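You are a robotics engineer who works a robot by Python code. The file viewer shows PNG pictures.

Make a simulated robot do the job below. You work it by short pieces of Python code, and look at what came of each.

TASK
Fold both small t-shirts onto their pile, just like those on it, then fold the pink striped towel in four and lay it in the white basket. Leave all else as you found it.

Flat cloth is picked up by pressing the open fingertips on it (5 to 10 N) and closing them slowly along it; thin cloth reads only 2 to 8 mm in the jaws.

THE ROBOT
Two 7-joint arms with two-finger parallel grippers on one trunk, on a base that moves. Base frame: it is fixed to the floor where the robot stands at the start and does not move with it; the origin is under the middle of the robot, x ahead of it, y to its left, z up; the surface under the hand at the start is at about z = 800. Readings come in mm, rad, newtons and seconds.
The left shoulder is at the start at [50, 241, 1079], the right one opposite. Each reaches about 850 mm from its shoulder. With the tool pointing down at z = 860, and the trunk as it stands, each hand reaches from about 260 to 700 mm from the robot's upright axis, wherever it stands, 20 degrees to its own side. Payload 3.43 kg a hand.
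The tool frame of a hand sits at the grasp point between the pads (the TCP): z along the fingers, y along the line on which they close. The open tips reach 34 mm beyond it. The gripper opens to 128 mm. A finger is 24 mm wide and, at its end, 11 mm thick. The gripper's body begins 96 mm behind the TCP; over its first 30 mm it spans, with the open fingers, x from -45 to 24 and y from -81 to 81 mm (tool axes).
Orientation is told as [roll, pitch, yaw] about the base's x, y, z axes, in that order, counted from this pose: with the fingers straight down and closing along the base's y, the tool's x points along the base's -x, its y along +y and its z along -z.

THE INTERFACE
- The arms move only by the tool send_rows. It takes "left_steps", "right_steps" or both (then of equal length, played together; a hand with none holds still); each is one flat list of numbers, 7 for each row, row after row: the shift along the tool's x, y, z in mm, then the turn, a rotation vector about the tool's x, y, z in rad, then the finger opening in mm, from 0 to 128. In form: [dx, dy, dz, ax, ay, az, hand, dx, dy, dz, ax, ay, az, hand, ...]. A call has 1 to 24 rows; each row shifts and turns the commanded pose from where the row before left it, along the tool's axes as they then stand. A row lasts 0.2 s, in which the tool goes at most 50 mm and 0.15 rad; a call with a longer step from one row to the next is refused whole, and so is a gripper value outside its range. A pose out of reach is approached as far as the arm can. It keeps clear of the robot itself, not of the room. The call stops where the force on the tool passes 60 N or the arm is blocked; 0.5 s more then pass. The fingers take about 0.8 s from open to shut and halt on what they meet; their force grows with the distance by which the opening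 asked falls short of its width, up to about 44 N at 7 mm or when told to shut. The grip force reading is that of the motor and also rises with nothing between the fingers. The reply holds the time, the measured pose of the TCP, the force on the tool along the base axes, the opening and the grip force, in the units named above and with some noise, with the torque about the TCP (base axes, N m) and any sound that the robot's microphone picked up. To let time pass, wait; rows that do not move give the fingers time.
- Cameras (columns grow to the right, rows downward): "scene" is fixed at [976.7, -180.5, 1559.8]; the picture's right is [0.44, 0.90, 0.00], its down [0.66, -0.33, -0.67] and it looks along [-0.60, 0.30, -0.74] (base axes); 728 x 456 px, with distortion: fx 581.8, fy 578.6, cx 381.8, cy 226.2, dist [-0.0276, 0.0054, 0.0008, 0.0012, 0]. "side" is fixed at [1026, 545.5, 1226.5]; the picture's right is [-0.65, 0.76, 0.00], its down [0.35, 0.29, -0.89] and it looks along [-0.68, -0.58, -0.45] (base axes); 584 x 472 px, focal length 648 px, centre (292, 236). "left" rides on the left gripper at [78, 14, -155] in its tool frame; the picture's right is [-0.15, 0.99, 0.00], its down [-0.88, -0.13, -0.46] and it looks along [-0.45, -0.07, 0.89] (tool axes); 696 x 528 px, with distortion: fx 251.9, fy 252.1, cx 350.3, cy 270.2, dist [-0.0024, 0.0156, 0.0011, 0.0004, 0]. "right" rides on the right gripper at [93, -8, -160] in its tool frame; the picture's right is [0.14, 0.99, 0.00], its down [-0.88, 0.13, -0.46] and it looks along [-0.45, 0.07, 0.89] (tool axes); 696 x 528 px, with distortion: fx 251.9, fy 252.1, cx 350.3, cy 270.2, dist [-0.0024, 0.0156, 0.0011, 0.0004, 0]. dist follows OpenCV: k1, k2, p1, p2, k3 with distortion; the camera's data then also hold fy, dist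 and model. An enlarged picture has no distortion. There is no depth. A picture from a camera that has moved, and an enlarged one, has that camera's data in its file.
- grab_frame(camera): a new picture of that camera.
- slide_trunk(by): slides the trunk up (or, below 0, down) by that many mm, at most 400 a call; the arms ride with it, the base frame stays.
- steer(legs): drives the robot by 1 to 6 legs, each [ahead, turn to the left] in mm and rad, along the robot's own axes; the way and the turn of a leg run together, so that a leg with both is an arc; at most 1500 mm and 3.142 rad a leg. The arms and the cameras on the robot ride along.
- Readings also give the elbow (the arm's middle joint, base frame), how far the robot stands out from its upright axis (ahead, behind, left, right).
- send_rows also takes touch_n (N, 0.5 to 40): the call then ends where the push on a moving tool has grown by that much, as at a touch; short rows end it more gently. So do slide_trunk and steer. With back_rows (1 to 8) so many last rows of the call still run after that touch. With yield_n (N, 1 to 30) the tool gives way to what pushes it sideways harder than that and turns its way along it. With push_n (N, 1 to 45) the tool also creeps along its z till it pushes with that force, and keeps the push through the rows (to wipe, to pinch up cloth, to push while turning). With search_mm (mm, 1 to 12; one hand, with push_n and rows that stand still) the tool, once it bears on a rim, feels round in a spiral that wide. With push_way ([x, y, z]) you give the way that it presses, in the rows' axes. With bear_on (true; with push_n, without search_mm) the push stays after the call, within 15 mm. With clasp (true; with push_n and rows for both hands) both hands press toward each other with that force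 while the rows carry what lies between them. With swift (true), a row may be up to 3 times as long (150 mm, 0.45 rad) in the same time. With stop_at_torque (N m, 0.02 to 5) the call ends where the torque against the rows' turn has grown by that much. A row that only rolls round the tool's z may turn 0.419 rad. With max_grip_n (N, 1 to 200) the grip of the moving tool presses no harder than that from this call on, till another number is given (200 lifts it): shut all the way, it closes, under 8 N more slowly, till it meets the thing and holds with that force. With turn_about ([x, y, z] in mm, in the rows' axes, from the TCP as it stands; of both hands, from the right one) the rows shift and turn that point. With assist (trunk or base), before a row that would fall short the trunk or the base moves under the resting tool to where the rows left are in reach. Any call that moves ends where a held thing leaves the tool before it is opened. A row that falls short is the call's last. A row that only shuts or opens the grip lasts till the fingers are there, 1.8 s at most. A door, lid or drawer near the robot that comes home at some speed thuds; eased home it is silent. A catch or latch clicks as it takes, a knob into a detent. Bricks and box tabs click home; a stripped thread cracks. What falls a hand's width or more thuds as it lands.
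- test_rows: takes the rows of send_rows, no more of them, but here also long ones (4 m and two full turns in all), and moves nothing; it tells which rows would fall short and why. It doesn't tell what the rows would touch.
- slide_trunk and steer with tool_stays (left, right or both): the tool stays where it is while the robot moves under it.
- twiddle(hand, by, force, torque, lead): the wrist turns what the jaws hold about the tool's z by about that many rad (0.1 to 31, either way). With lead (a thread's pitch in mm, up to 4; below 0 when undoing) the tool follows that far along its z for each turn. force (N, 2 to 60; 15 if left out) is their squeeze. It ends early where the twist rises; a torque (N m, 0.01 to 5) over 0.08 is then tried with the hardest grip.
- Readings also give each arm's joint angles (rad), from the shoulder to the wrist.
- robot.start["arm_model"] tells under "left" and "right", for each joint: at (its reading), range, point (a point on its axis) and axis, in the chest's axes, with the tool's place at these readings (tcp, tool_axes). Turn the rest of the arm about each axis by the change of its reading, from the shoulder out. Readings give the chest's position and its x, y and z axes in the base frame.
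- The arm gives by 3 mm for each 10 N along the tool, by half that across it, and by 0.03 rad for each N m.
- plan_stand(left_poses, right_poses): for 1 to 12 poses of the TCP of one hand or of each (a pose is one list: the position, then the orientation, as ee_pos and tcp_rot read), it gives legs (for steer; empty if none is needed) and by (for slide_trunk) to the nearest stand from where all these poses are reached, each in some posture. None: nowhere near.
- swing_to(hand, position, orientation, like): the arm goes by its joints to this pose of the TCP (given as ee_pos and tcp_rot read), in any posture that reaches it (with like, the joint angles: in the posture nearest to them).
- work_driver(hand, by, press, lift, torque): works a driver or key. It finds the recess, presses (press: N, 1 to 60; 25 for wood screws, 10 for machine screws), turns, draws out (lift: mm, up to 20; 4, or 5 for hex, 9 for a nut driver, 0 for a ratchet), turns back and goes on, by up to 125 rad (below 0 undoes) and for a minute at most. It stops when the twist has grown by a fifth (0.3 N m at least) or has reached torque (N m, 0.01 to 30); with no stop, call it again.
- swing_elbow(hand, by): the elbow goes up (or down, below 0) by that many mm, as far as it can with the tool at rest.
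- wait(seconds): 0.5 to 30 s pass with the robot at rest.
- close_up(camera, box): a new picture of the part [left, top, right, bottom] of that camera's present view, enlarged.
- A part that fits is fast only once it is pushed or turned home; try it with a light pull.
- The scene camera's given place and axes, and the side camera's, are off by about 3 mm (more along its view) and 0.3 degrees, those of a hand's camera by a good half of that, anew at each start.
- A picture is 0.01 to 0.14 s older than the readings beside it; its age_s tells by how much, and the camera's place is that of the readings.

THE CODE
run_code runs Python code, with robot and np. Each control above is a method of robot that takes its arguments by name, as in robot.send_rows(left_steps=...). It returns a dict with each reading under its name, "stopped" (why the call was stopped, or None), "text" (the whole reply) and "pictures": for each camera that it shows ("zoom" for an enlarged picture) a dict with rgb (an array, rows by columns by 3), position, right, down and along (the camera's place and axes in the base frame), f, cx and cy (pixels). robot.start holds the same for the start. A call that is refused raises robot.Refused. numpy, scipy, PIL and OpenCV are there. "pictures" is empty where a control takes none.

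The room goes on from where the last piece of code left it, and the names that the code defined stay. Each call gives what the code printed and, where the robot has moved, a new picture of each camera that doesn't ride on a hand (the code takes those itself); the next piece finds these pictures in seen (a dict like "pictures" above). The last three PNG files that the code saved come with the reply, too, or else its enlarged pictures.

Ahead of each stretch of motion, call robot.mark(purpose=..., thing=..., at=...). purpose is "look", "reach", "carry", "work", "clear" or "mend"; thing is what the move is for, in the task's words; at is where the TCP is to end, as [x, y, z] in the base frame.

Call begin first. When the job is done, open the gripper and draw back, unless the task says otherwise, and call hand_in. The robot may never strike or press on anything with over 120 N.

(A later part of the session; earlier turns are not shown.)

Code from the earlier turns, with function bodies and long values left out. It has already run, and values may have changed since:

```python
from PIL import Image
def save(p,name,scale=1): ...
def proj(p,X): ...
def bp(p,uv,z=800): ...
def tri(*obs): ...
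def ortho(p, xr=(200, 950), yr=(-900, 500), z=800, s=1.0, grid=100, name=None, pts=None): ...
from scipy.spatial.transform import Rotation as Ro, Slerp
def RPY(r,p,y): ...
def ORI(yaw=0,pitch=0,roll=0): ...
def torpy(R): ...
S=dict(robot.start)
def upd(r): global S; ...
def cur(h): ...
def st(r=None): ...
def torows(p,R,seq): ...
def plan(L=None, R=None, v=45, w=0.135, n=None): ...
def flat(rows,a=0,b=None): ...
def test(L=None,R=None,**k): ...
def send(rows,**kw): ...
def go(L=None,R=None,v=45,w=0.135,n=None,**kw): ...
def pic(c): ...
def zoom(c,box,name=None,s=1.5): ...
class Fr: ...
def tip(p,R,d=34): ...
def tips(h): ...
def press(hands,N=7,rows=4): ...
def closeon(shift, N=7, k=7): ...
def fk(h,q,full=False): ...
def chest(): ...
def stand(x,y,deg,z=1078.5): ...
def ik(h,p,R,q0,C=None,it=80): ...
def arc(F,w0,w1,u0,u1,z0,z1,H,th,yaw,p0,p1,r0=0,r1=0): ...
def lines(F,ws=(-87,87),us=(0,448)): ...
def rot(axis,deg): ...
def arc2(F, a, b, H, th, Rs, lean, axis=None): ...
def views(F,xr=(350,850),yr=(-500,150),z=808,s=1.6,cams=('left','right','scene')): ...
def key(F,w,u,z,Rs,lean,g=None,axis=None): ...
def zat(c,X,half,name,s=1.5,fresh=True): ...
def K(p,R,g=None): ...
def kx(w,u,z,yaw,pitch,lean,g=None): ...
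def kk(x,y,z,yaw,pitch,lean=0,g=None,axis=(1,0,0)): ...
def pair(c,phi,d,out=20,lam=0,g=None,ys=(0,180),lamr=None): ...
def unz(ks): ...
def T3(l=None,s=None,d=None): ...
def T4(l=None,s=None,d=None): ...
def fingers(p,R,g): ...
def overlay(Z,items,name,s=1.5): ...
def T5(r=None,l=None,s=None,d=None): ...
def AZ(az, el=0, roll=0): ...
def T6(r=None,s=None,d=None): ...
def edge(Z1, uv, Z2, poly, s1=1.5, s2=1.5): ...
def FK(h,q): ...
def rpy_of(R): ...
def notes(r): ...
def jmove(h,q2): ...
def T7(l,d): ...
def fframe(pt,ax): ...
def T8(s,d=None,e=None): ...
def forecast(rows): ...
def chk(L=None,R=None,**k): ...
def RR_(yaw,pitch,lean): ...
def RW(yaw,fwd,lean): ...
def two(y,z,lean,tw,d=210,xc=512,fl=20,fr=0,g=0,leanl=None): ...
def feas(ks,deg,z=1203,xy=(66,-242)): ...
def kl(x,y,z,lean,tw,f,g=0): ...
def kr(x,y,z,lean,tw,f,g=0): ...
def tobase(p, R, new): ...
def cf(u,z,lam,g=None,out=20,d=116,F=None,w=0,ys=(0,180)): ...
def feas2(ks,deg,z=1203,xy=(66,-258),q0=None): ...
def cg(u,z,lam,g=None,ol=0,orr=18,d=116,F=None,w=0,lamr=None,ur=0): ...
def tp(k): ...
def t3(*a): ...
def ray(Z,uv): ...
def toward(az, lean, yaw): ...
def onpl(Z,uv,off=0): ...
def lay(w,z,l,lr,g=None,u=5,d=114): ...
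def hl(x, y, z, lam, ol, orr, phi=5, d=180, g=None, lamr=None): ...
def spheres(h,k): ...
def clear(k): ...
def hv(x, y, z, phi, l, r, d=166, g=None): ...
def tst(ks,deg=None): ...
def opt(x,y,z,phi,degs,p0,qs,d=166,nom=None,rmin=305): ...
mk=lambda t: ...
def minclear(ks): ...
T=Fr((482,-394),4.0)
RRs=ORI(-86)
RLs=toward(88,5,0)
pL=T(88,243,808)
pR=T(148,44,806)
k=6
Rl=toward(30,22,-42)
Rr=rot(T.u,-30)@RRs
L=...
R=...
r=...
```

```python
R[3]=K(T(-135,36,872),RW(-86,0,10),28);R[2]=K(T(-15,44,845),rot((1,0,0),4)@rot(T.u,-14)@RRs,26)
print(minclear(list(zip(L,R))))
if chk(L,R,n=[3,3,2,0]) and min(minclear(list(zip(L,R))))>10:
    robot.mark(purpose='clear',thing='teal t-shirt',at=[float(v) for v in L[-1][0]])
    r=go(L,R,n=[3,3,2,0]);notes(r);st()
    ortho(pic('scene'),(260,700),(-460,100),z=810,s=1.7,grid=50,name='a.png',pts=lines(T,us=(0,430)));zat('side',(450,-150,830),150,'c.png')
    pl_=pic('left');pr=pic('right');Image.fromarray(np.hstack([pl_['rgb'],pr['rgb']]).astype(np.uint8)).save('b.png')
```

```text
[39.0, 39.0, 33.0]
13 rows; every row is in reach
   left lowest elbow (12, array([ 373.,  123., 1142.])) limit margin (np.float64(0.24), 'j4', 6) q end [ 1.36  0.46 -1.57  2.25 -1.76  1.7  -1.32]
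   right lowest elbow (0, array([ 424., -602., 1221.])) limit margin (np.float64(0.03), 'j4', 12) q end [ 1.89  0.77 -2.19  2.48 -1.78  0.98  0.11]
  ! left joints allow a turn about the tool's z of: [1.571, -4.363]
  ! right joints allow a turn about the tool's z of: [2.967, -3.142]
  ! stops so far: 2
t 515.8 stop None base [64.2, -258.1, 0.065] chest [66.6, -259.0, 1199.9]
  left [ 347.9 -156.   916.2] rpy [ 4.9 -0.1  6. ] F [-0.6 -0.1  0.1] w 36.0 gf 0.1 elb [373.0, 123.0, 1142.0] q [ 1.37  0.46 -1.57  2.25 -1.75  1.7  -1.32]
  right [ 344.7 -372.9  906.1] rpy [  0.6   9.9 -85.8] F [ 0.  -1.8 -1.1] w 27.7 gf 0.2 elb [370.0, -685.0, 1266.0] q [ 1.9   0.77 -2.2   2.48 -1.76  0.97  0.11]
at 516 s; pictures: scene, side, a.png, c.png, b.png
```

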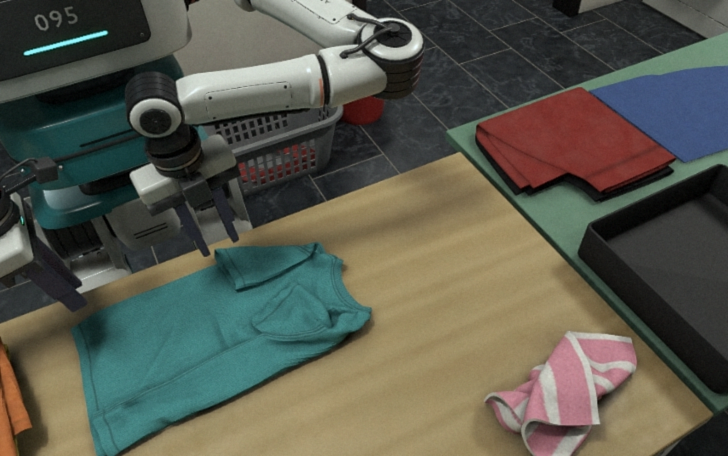

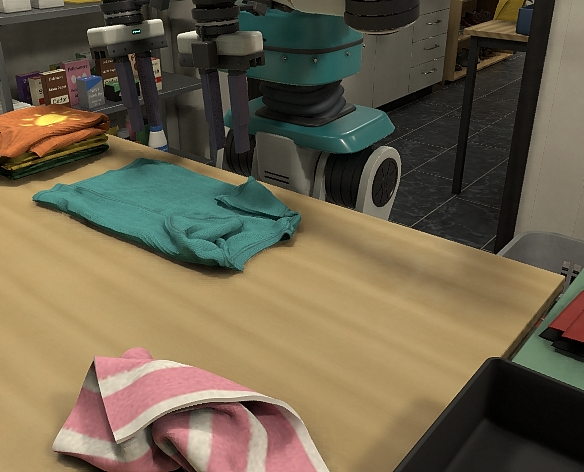

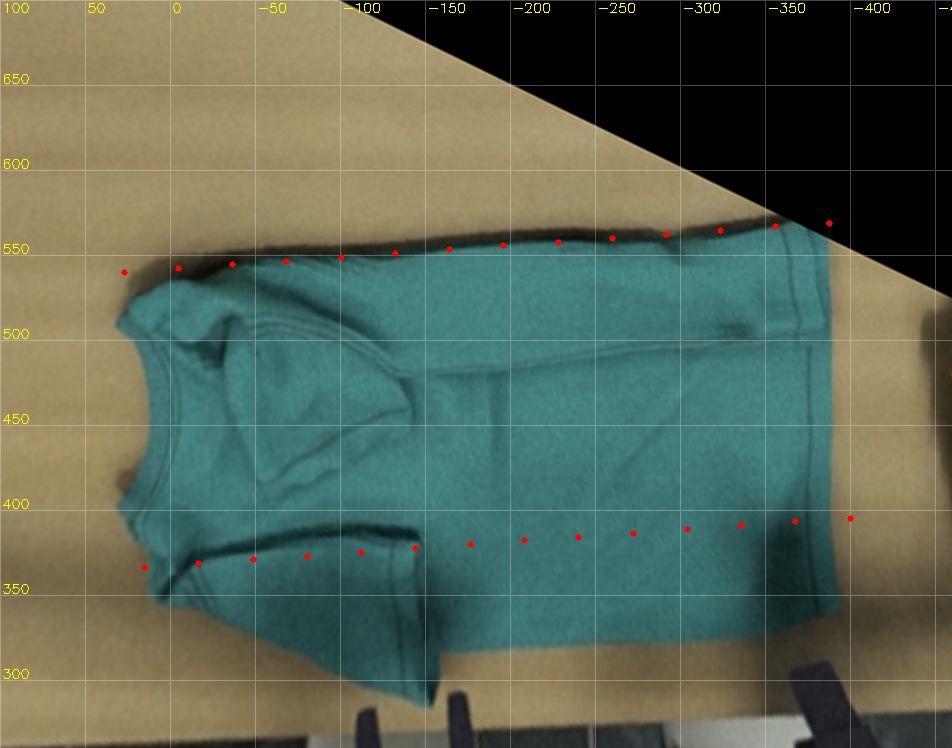

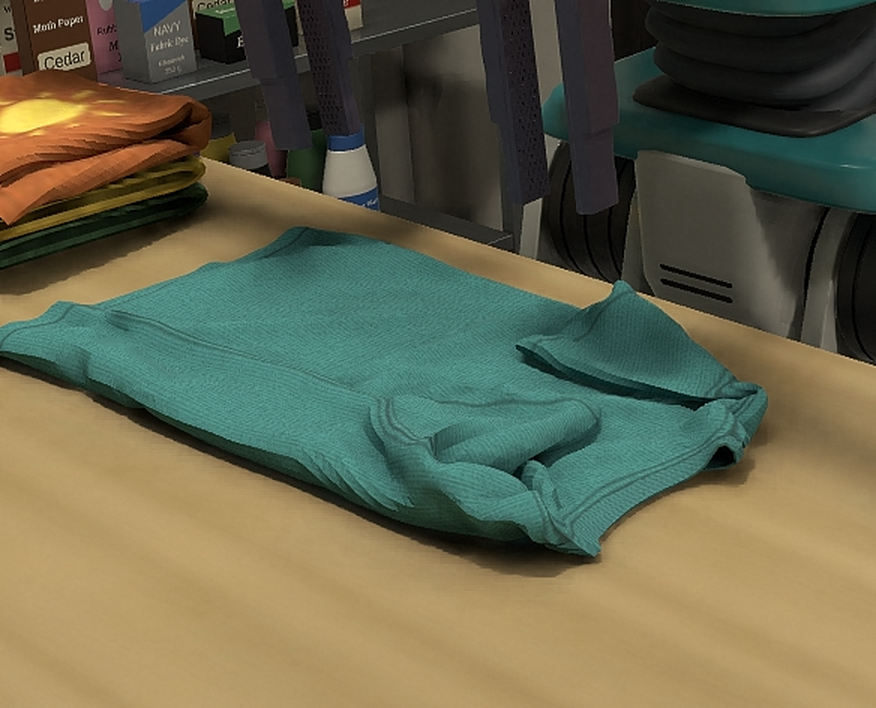

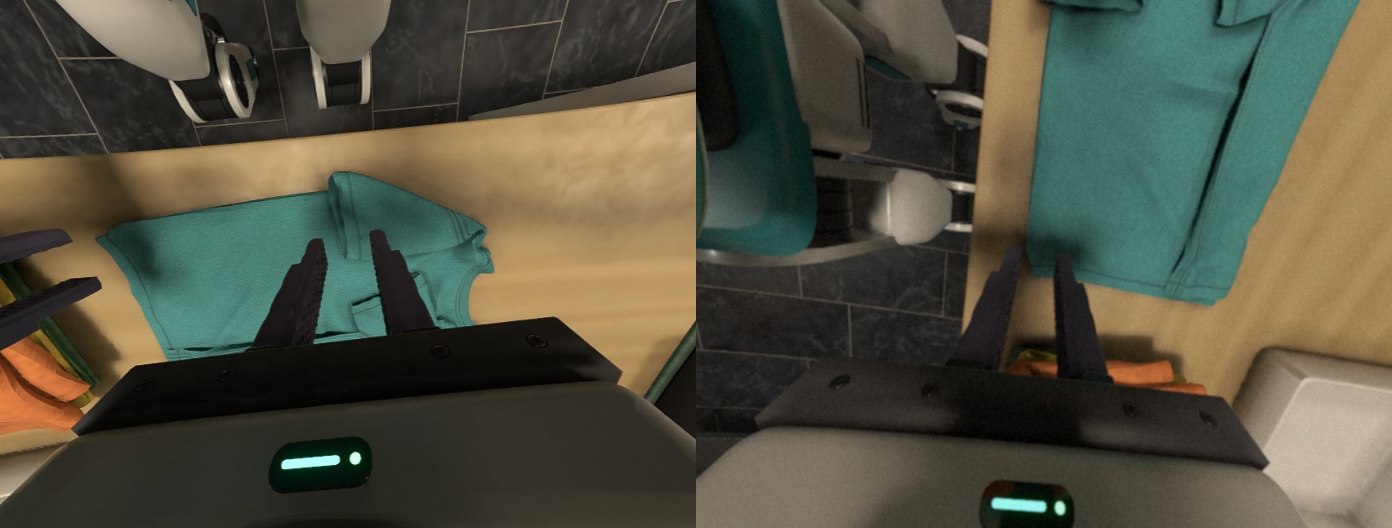

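```python
Z1=zat('scene',T(-30,320,820),75,'a.png');Z2=zat('side',T(-30,320,820),75,'c.png');ZL=zat('left',T(-110,270,820),130,'b.png')
```

```text
at 516 s; pictures: a.png, c.png, b.png
```

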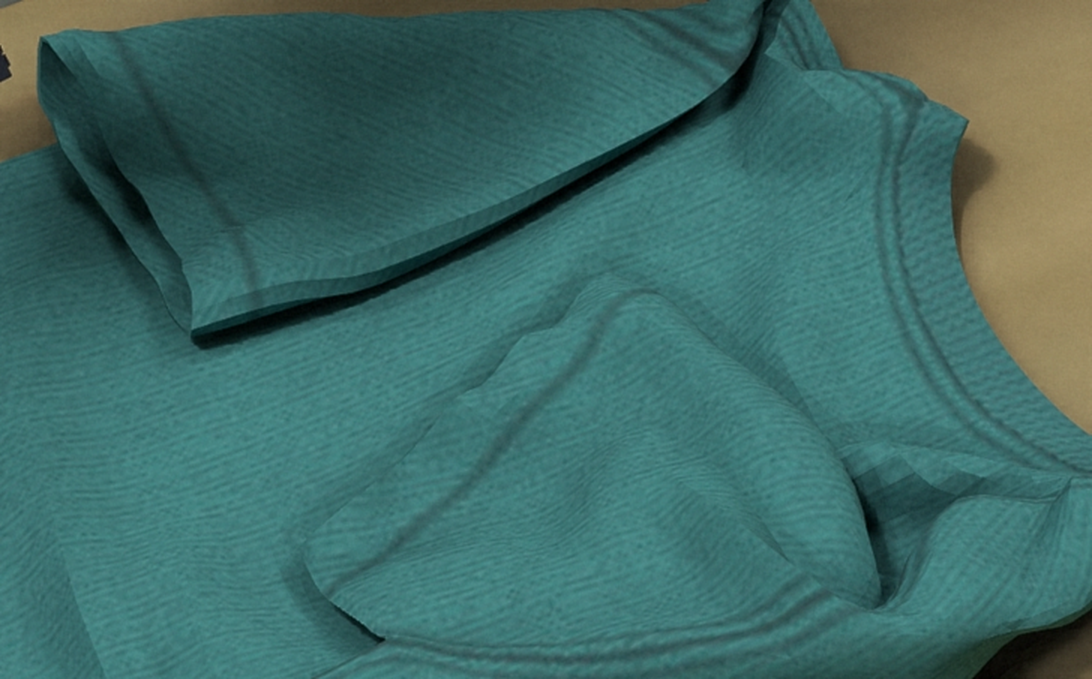

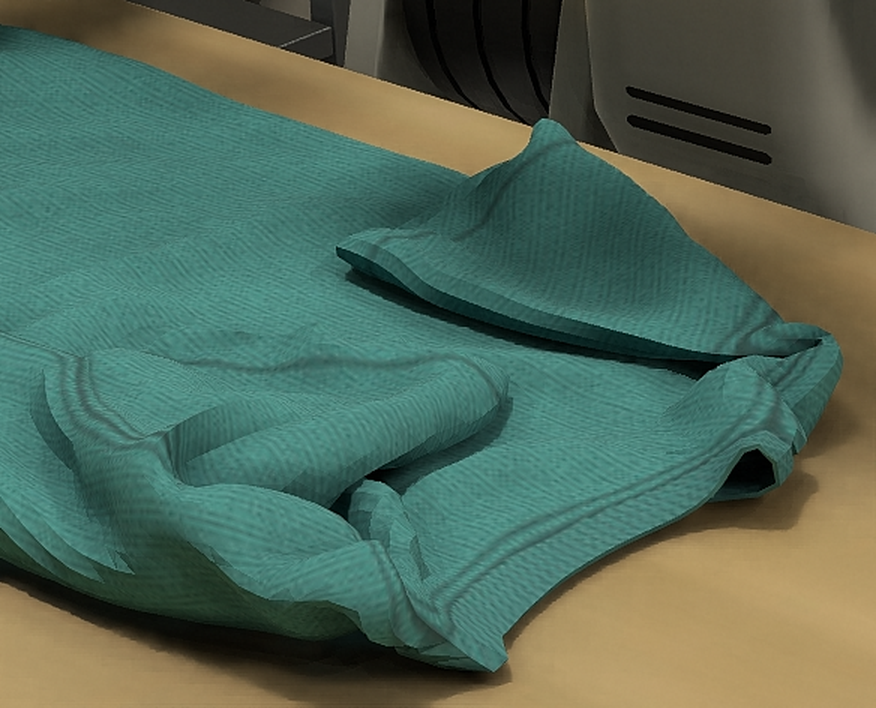

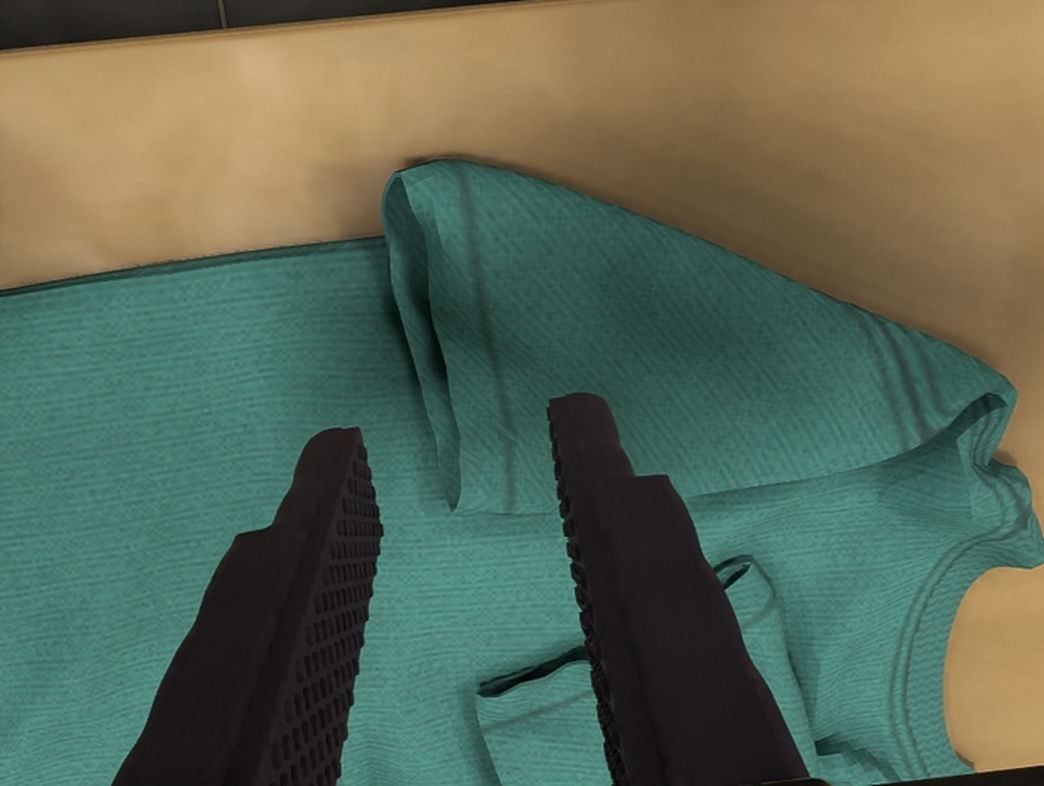

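```python
for nm,a,b in[('cuff top',(193,335),(453,512)),('cuff bot',(42,38),(400,175)),('shoulder',(790,-2),(1012,395)),('far cuff top',(590,285),(748,560))]:
    X,e=t3((Z1,a),(ZL,b));print(nm,X,T.inv(X),e)
for uv in[(425,340),(405,340),(385,240),(0,292)]:print(T.inv(bp(ZL,np.array(uv)/1.5,815 if uv[1]==340 else 804)))
ZR=zat('right',T(-150,44,806),130,'a.png');overlay(ZR,[(T(-146,44,806),RW(-86,0,8),28)],'a.png')
overlay(ZL,[(T(-122,264,809),toward(100,5,12),38)],'b.png')
```

```text
cuff top [ 388.1 -149.4  814.6] [-76.6 250.6] [3.1, 3.1]
cuff bot [ 298.  -157.2  824. ] [-167.   249.1] [3.8, 3.8]
shoulder [362.4   4.  820.7] [-91.5 405.4] [2.7, 2.7]
far cuff top [412.  -64.1 811.7] [-46.8 334. ] [1.2, 1.2]
[-126.2  246.1]
[-126.9  241. ]
[-150.3  239.5]
[-149.8  141.1]
at 516 s; pictures: a.png, b.png
```

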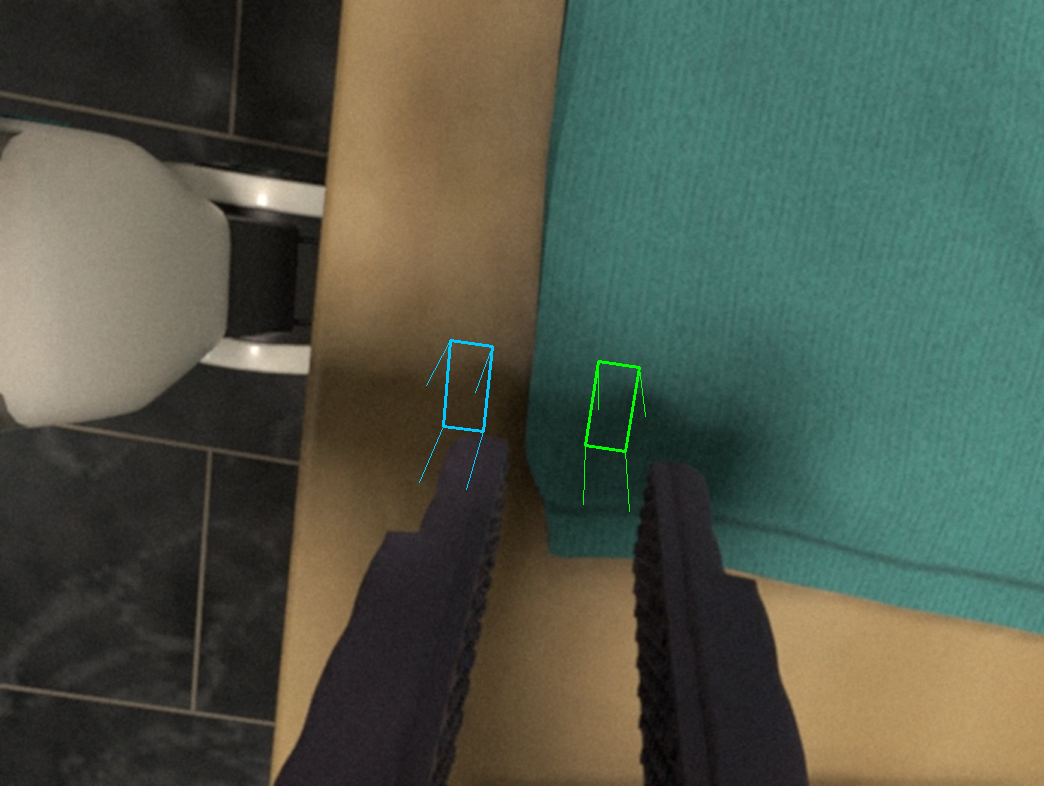

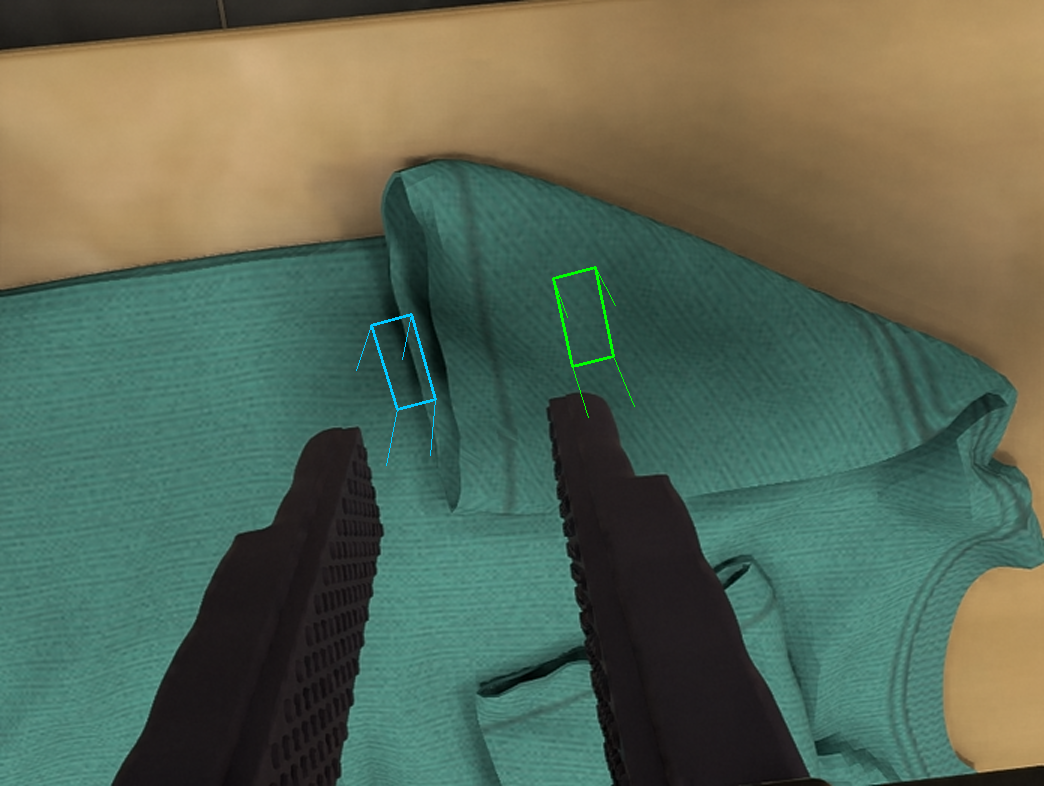

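```python
RLs=toward(100,5,10);pL=T(-116,254,808);RRs=RW(-86,0,9);pR=T(-139,42,807)
L=[K(pL+[0,0,30],RLs,38),K(pL,RLs,38)];R=[K(pR+[0,0,26],RRs,28),K(pR,RRs,28)]
print(minclear(list(zip(L,R))))
if chk(L,R,n=[2,2]):
    robot.mark(purpose='reach',thing='teal t-shirt',at=[float(v) for v in tip(pL,RLs)])
    r=go(L,R,n=[2,2]);st()
    r=press(['right'],7,3);r=closeon({'right':11},7)
    k=6;r=send({'left':[[0,14/k,1/k,0,0,0,38*(1-(i+1)/k)] for i in range(k)]+[[0,0,0,0,0,0,0]]*2});notes(r);st();print(T.inv(tips('left')),T.inv(tips('right')),tips('left')[2])
    ZL=zat('left',pL,110,'b.png');ZR=zat('right',pR,110,'a.png');Z2=zat('side',pL,60,'c.png')
```

```text
[46.0]
4 rows; every row is in reach
   left lowest elbow (3, array([ 360.,  128., 1104.])) limit margin (np.float64(0.28), 'j4', 0) q end [ 1.24  0.48 -1.7   2.17 -1.96  1.59 -1.31]
   right lowest elbow (3, array([ 396., -659., 1222.])) limit margin (np.float64(0.05), 'j4', 0) q end [ 1.71  0.67 -2.28  2.39 -2.03  0.93  0.24]
t 517.5 stop None base [64.2, -258.1, 0.065] chest [66.6, -259.0, 1201.1]
  left [ 348.7 -150.8  841.2] rpy [ 5.1 -0.1  9.8] F [-1.1 -0.6  1. ] w 36.0 gf 0.2 elb [360.0, 128.0, 1105.0] q [ 1.23  0.48 -1.71  2.17 -1.96  1.59 -1.31]
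  right [ 340.2 -367.5  840.2] rpy [  0.8   9.2 -85.8] F [-0.1 -3.1 -0.6] w 27.7 gf 0.1 elb [390.0, -669.0, 1209.0] q [ 1.65  0.7  -2.22  2.39 -2.04  0.97  0.21]
  ! left joints allow a turn about the tool's z of: [1.745, -4.538]
  ! stops so far: 2
t 523.5 stop None base [64.2, -258.1, 0.065] chest [66.3, -258.9, 1201.2]
  left [ 346.2 -137.9  842.1] rpy [ 4.9 -0.4  9.8] F [-0.9 -3.   1.2] w 5.3 gf 5.4 elb [353.0, 141.0, 1108.0] q [ 1.24  0.53 -1.72  2.2  -1.97  1.58 -1.32]
  right [ 351.1 -365.6  837.7] rpy [  0.7   9.3 -85.9] F [-3.9 -1.6  4.9] w 2.6 gf 28.5 elb [391.0, -668.0, 1209.0] q [ 1.65  0.7  -2.21  2.35 -2.01  0.96  0.17]
[-117.7  267.8] [-128.2   42.9] 808.2235810561319
at 524 s; pictures: scene, side, b.png, a.png, c.png
```

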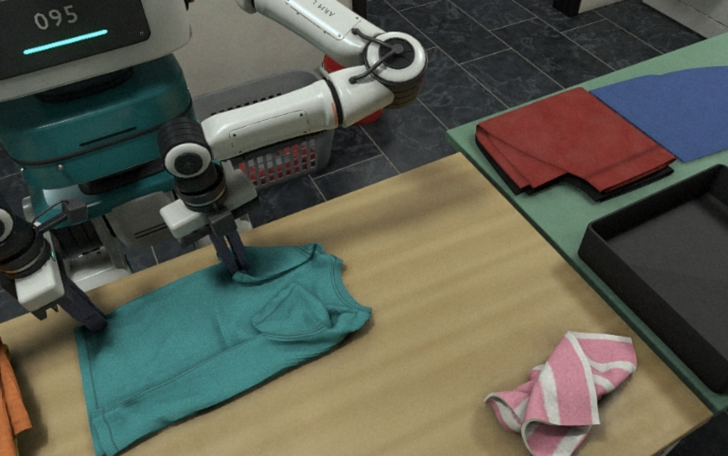

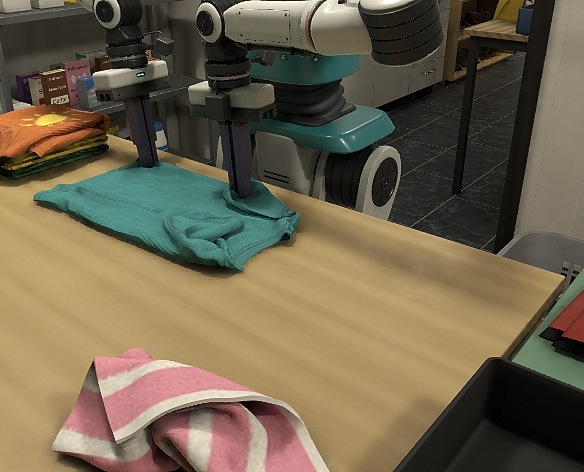

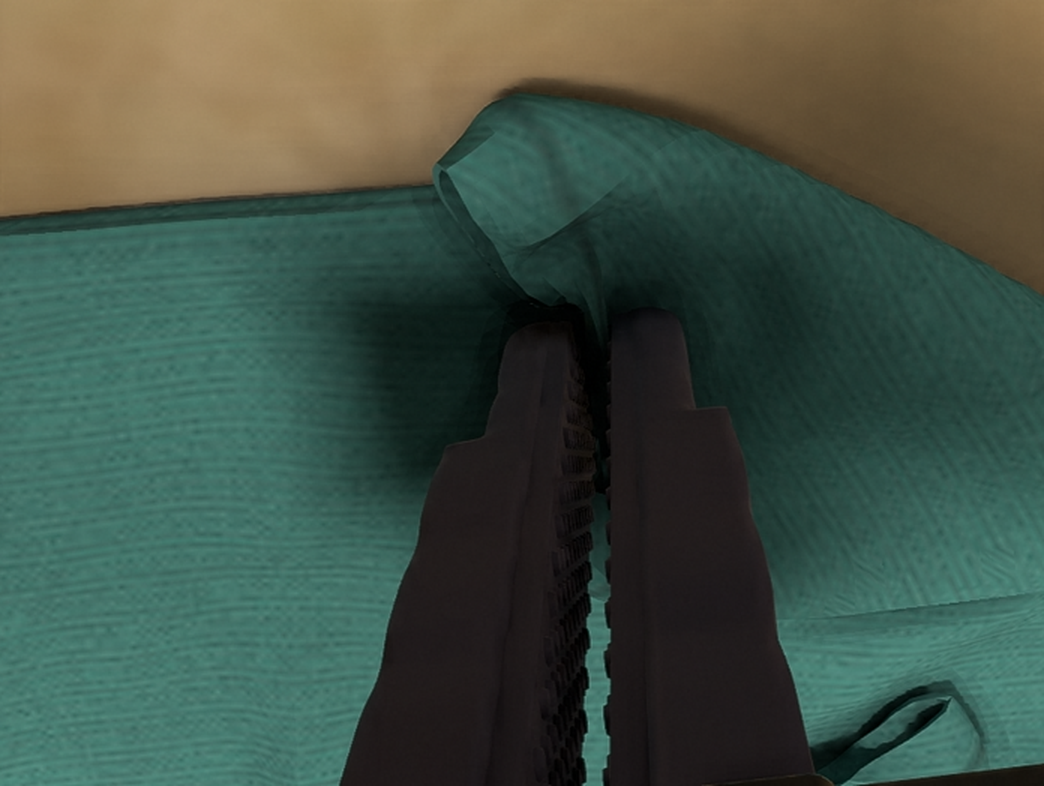

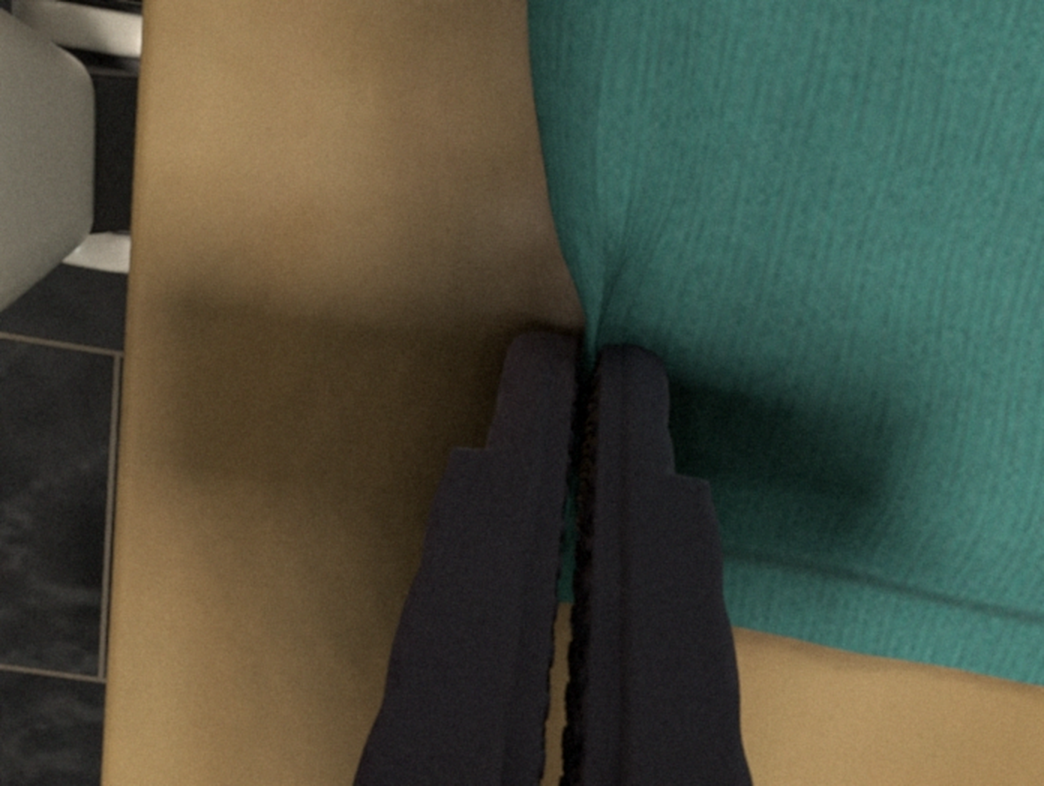

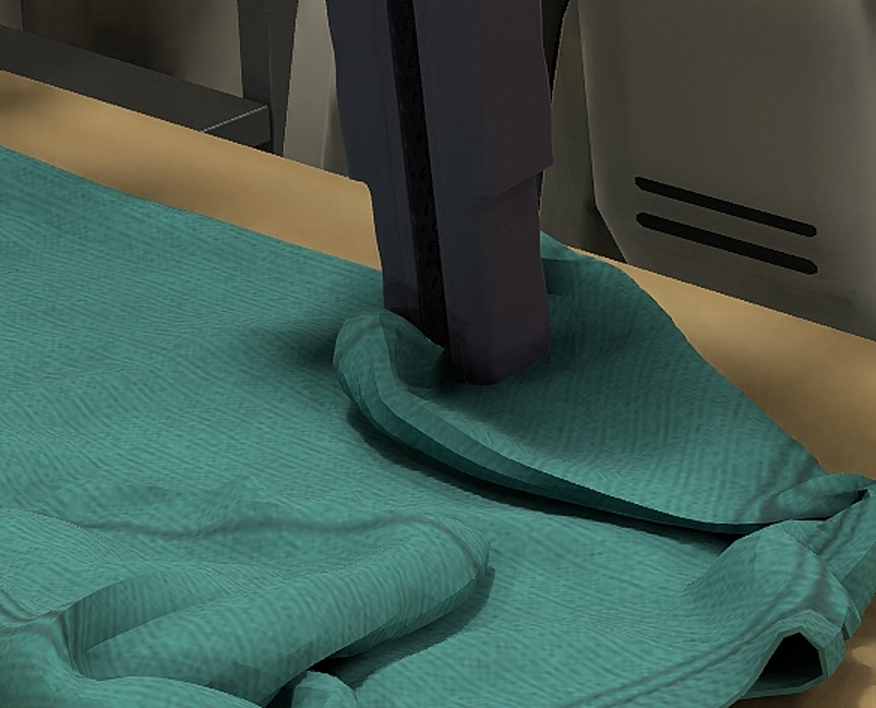

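```python
L=[K(T(-119,272,832),toward(105,5,13)),K(T(-110,280,860),toward(125,7,21)),K(T(-88,287,874),toward(145,10,30)),K(T(-60,292,870),toward(160,13,40)),K(T(-32,295,855),toward(166,16,48)),K(T(-15,296,842),toward(168,18,52))]
R=arc2(T,(-128,43,804),(-54,43,820),32,[30,60,90,120,150,180],RW(-86,0,12),28)
mc=minclear(list(zip(L,R)));print(mc)
if chk(L,R,v=24) and min(mc)>10:
    robot.mark(purpose='work',thing='teal t-shirt',at=[float(v) for v in L[-1][0]])
    r=go(L,R,v=24);notes(r);st()
    ortho(pic('scene'),(260,700),(-460,100),z=810,s=1.7,grid=50,name='a.png',pts=lines(T,us=(0,430)))
    ortho(pic('left'),(260,700),(-460,100),z=810,s=1.7,grid=50,name='c.png',pts=lines(T,us=(0,430)))
    ortho(pic('right'),(260,700),(-460,100),z=810,s=1.7,grid=50,name='b.png',pts=lines(T,us=(0,430)))
```

```text
[59.0, 60.0, 69.0, 84.0, 81.0]
11 rows; every row is in reach
   left lowest elbow (0, array([ 353.,  144., 1113.])) limit margin (np.float64(0.28), 'j4', 1) q end [ 1.3   0.5  -1.53  1.61 -1.57  1.7  -1.17]
   right lowest elbow (10, array([ 411., -632., 1192.])) limit margin (np.float64(0.18), 'j4', 0) q end [ 1.57  0.57 -2.04  1.61 -1.04  1.21 -0.71]
  ! left joints allow a turn about the tool's z of: [1.745, -4.189]
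  ! right joints allow a turn about the tool's z of: [4.014, -2.269]
  ! stops so far: 2
t 526.3 stop None base [64.2, -258.1, 0.065] chest [66.5, -259.0, 1201.0]
  left [ 456.9 -101.3  873.3] rpy [16.4  8.1 53.1] F [-2.6  0.8  0.8] w 3.3 gf 44.5 elb [363.0, 133.0, 1126.0] q [ 1.3   0.5  -1.53  1.61 -1.57  1.7  -1.18]
  right [ 440.9 -361.3  847.8] rpy [-27.2  10.2 -91.5] F [-0.4 -2.  -1.8] w 2.6 gf 29.3 elb [411.0, -632.0, 1190.0] q [ 1.56  0.58 -2.03  1.61 -1.06  1.21 -0.7 ]
at 526 s; pictures: scene, side, a.png, c.png, b.png
```

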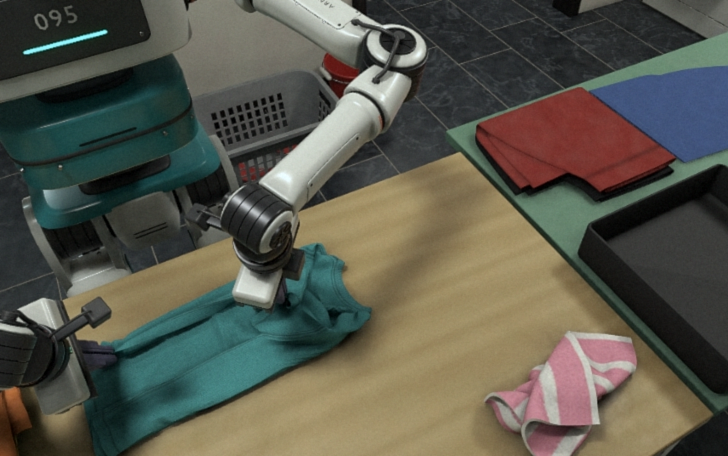

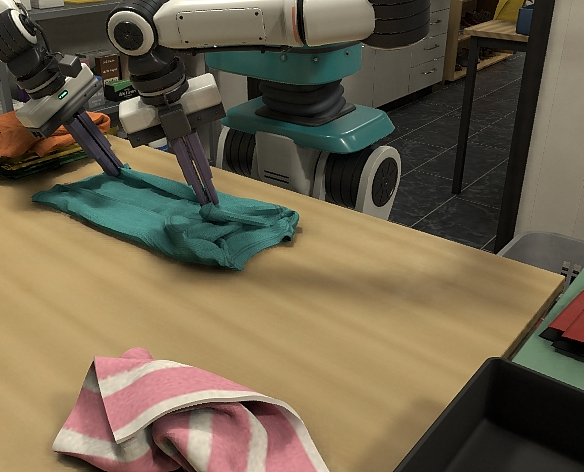

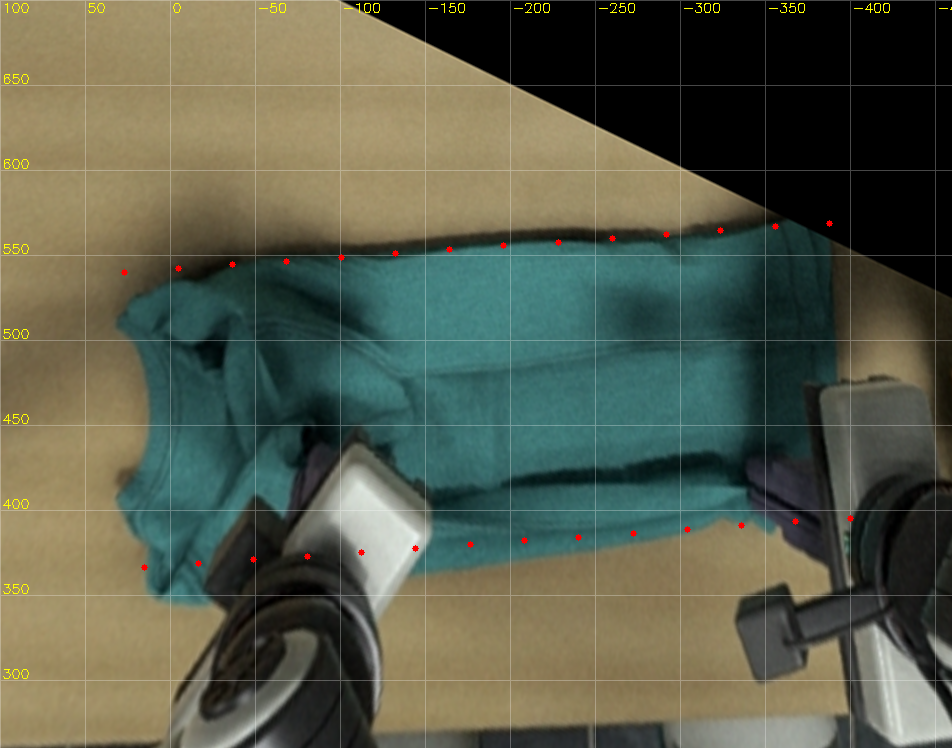

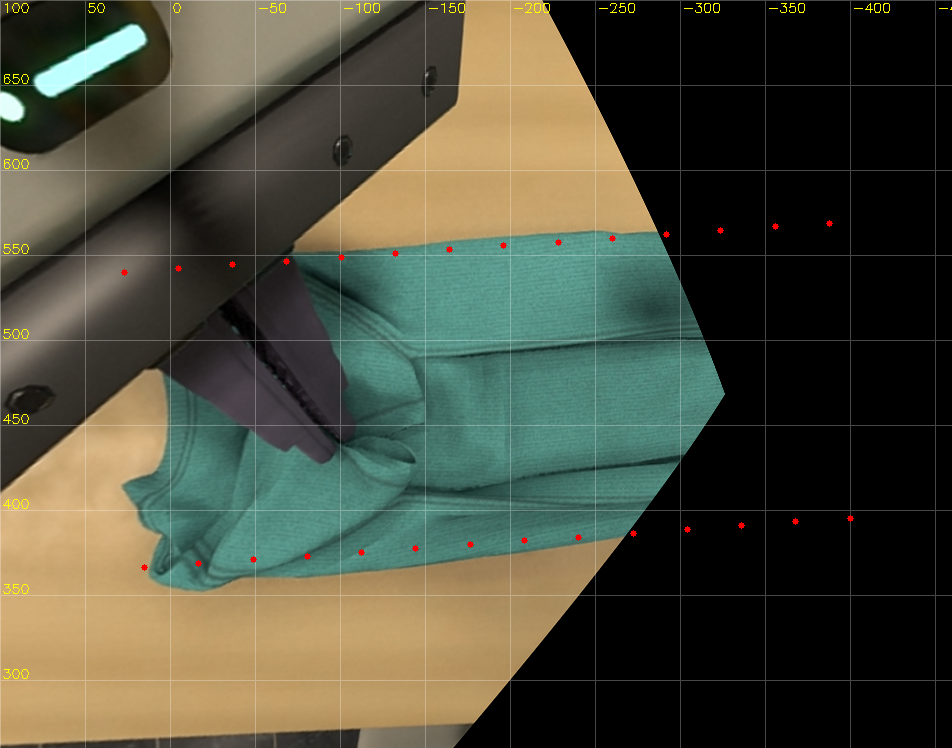

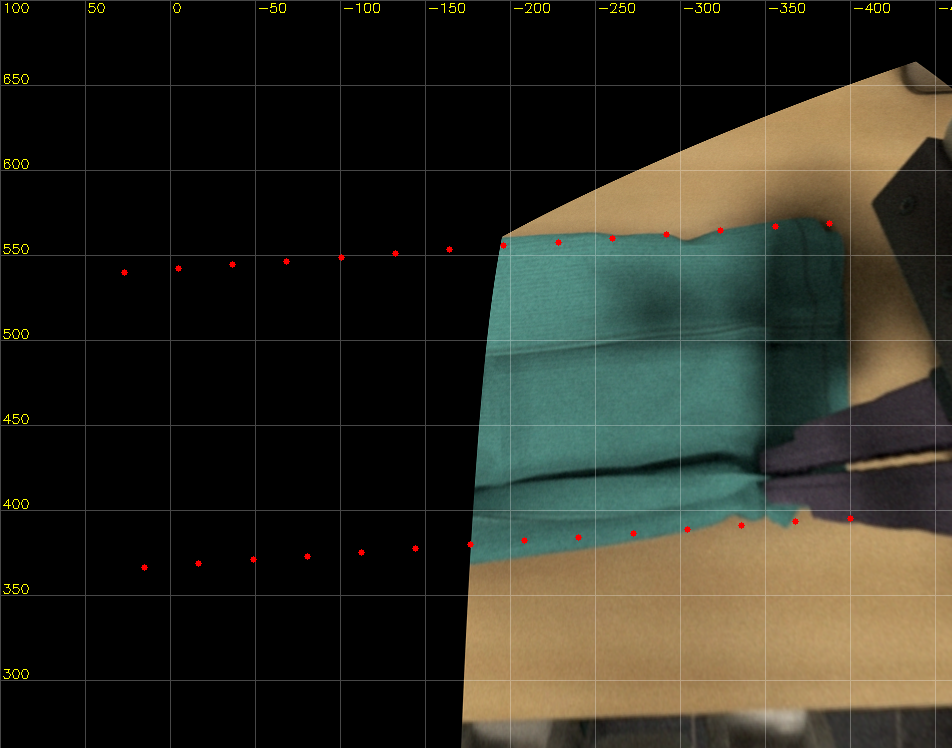

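```python
Rl=toward(168,18,52);Rr=rot(T.u,28)@RW(-86,0,12)
r=go([K(T(10,298,842),Rl)],[K(T(-52,43,819),Rr)],n=[4])
L=[K(T(16,295,841),Rl,28),K(T(46,280,834),toward(168,12,52),28),K(T(62,265,868),toward(170,6,60),30)]
R=[K(T(-45,43,818),Rr,26),K(T(-10,43,813),rot(T.u,20)@RW(-86,0,10),26),K(T(4,43,850),rot(T.u,12)@RW(-86,0,8),26)]
mc=minclear(list(zip(L,R)));print(mc)
ortho(pic('left'),(260,700),(-460,100),z=810,s=1.7,grid=50,name='b.png',pts=lines(T,us=(0,430)))
if chk(L,R,n=[3,3,2]) and min(mc)>10:
    robot.mark(purpose='clear',thing='teal t-shirt',at=[float(v) for v in L[-1][0]])
    r=go(L,R,n=[3,3,2]);notes(r);st()
    ortho(pic('left'),(260,700),(-460,100),z=810,s=1.7,grid=50,name='a.png',pts=lines(T,us=(0,430)))
    ortho(pic('right'),(260,700),(-460,100),z=810,s=1.7,grid=50,name='b.png',pts=lines(T,us=(0,430)));zat('side',(460,-170,830),150,'c.png')
```

```text
[54.0, 25.0]
8 rows; every row is in reach
   left lowest elbow (2, array([ 372.,  118., 1129.])) limit margin (np.float64(0.29), 'j6', 0) q end [ 1.37  0.43 -1.49  1.51 -1.68  1.63 -1.08]
   right lowest elbow (2, array([ 413., -628., 1187.])) limit margin (np.float64(0.52), 'j3', 7) q end [ 1.71  0.56 -2.05  1.71 -1.23  1.14 -0.57]
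  ! left joints allow a turn about the tool's z of: [1.92, -4.014]
  ! right joints allow a turn about the tool's z of: [3.84, -2.443]
  ! stops so far: 2
t 530.2 stop None base [64.2, -258.1, 0.065] chest [66.7, -259.1, 1200.9]
  left [ 528.8 -125.5  901.7] rpy [ 5.7  2.1 60.1] F [-0.9  1.6 -0.4] w 30.4 gf 0.0 elb [378.0, 114.0, 1144.0] q [ 1.37  0.43 -1.49  1.51 -1.68  1.63 -1.08]
  right [ 490.7 -355.8  883.4] rpy [-11.8   8.  -88. ] F [-1.1 -2.  -0.8] w 25.4 gf 0.0 elb [411.0, -630.0, 1232.0] q [ 1.72  0.57 -2.05  1.7  -1.22  1.13 -0.58]
at 530 s; pictures: scene, side, a.png, b.png, c.png
```

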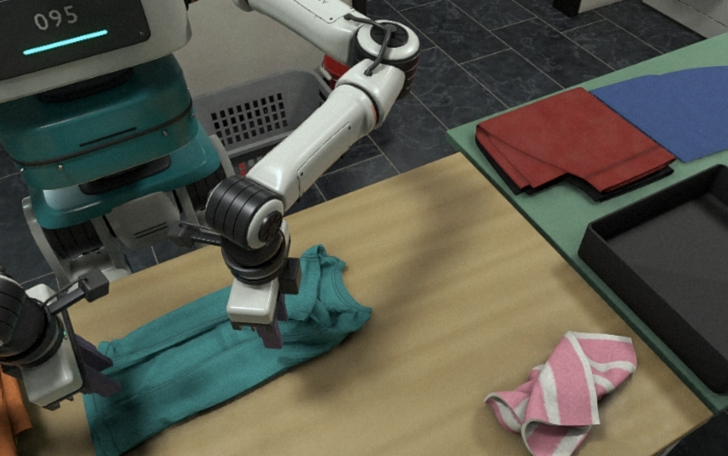

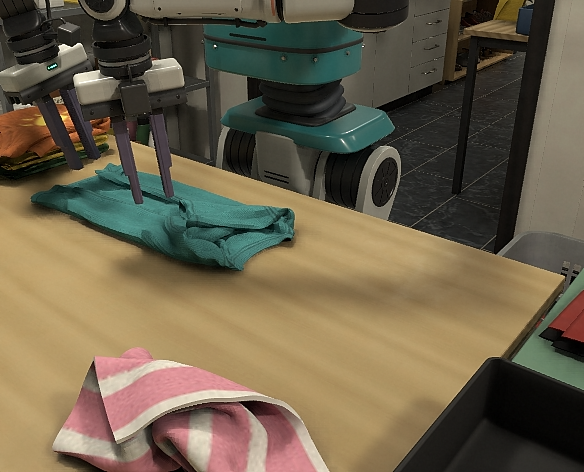

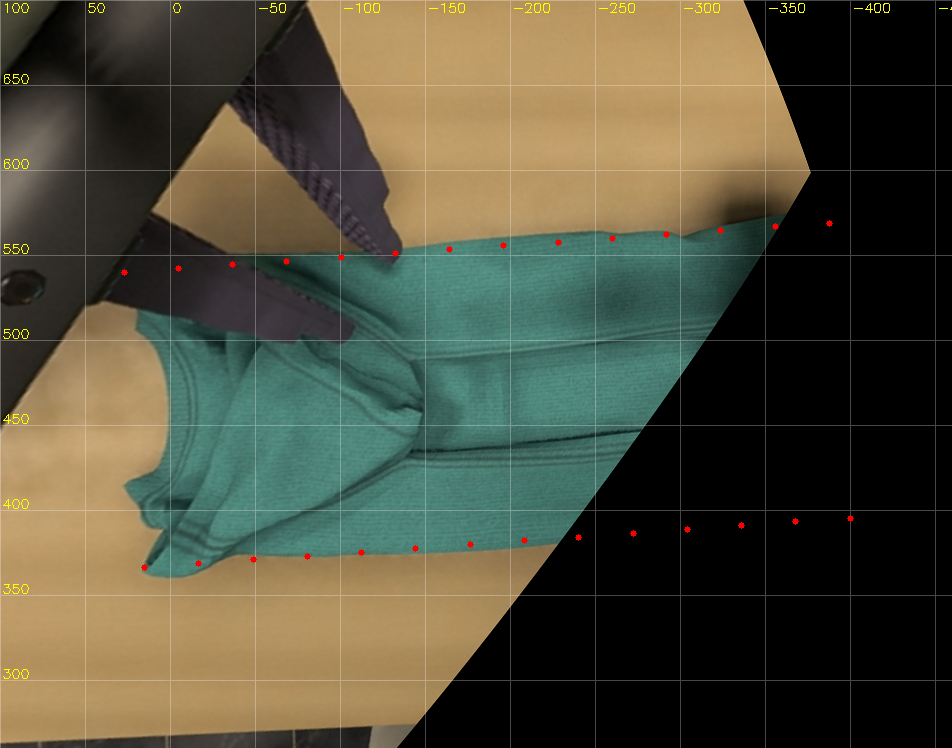

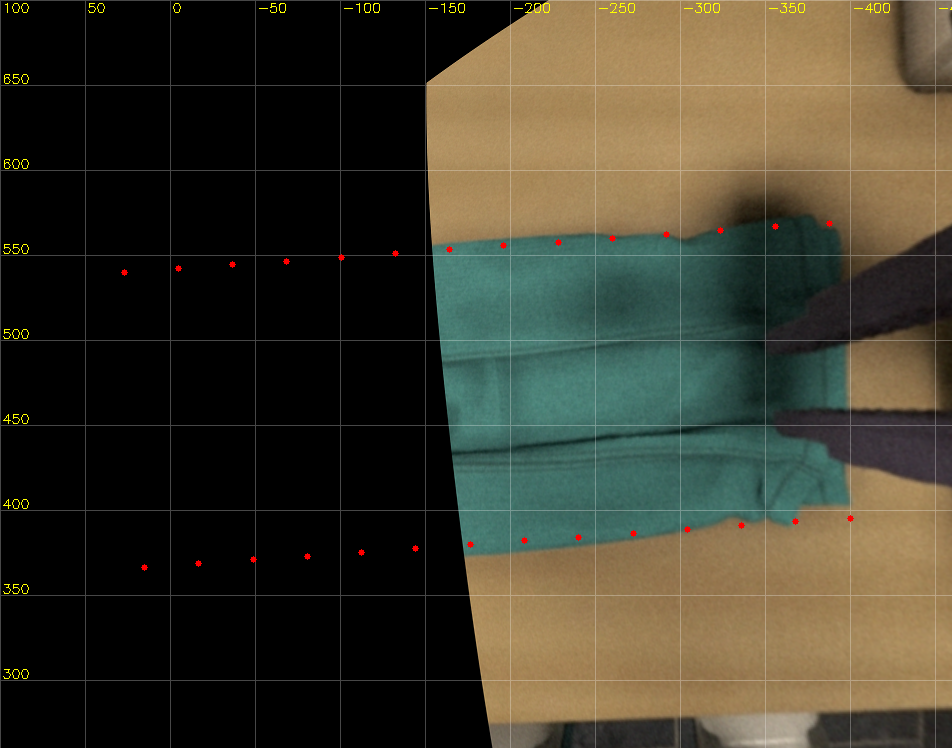

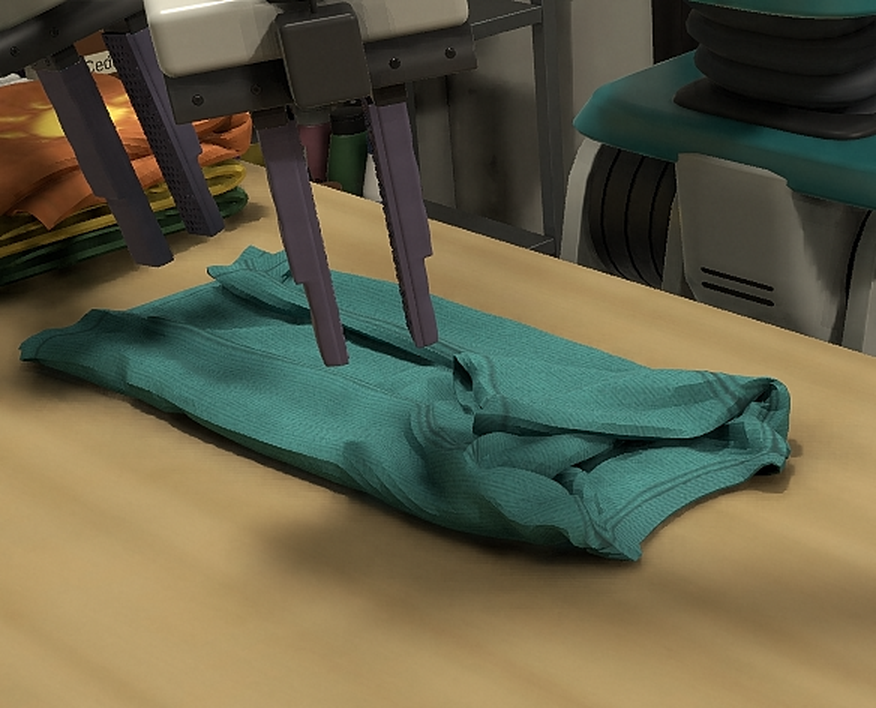

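```python
ZR=zat('right',T(0,10,808),170,'b.png');ortho(ZR,(380,600),(-430,-300),z=808,s=4,grid=50,name='b.png',pts=[T(w,u,0) for w in (-87,-58,0,58,87) for u in (0,24)])
Z2=zat('side',T(0,10,810),70,'c.png')
def walk(k,deg,q0=None):
    out={}
    for j,h in enumerate(('left','right')):
        q=np.array(S[h+'_joint angles']);c,A_=chest();c2,A2=stand(66.5,-259,deg,1201);p0,R0=cur(h);p0=c2+A2@A_.T@(p0-c);R0=A2@A_.T@R0
        rv=Ro.from_matrix(R0.T@k[j][1]).as_rotvec()
        for a in np.linspace(.1,1,10): q,_,_=ik(h,p0+(k[j][0]-p0)*a,R0@Ro.from_rotvec(rv*a).as_matrix(),q,(c2,A2),it=25)
        out[deg,h]=q
    return out
for dg in(-12,-20,-28):
  for ol,orr in((20,20),(12,28)):
    k=hv(*T(0,6,806),4,(7,-ol,0),(7,orr,0),112);print(clear(k),end=' ');feas2([k,hv(*T(0,170,975),4,(-15,-12,0),(12,18,0),112)],dg)
c=T(0,170,975);p=np.array([-15,-12,0,12,18,0.]);q=walk(hv(*c,4,p[:3],p[3:],112),10);q={(30,h):q[10,h] for h in('left','right')}
for u,z in[(170,975),(290,955),(380,885),(420,845),(450,840)]:
    p,cst,q,cl=opt(*T(0,u,z),4,[30],p,q,d=112,nom=np.array([-25,-10,0,-10,10,0]));print(u,z,p.round(),round(cst),round(cl))
```

```text
18.0 -12
   1203
   left 5/0.02 j2 | 0/0.39 j6
   right 0/0.33 j4 | 0/0.45 j4
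20.0 -12
   1203
   left 0/0.23 j2 | 0/0.39 j6
   right 0/0.25 j4 | 0/0.45 j4
18.0 -20
   1203
   left 0/0.35 j6 | 0/0.42 j6
   right 0/0.43 j3 | 0/0.39 j2
20.0 -20
   1203
   left 0/0.41 j6 | 0/0.43 j6
   right 0/0.34 j5 | 0/0.40 j2
18.0 -28
   1203
   left 0/0.38 j6 | 0/0.47 j6
   right 0/0.44 j3 | 0/0.26 j2
20.0 -28
   1203
   left 0/0.43 j6 | 0/0.48 j6
   right 0/0.42 j5 | 0/0.27 j2
170 975 [-29.  -6.  12.  -4.   7.  -2.] 10 22
290 955 [-29.  -5.   7.  -6.   9.  -1.] 2 22
380 885 [-29.  -5.   6.  -7.   9.  -2.] 1 22
420 845 [-25.  -5.  11.   0.   9.  -0.] 4 22
450 840 [-20.  -5.  13.   6.   7.   1.] 5 22
at 530 s; pictures: b.png, c.png
```

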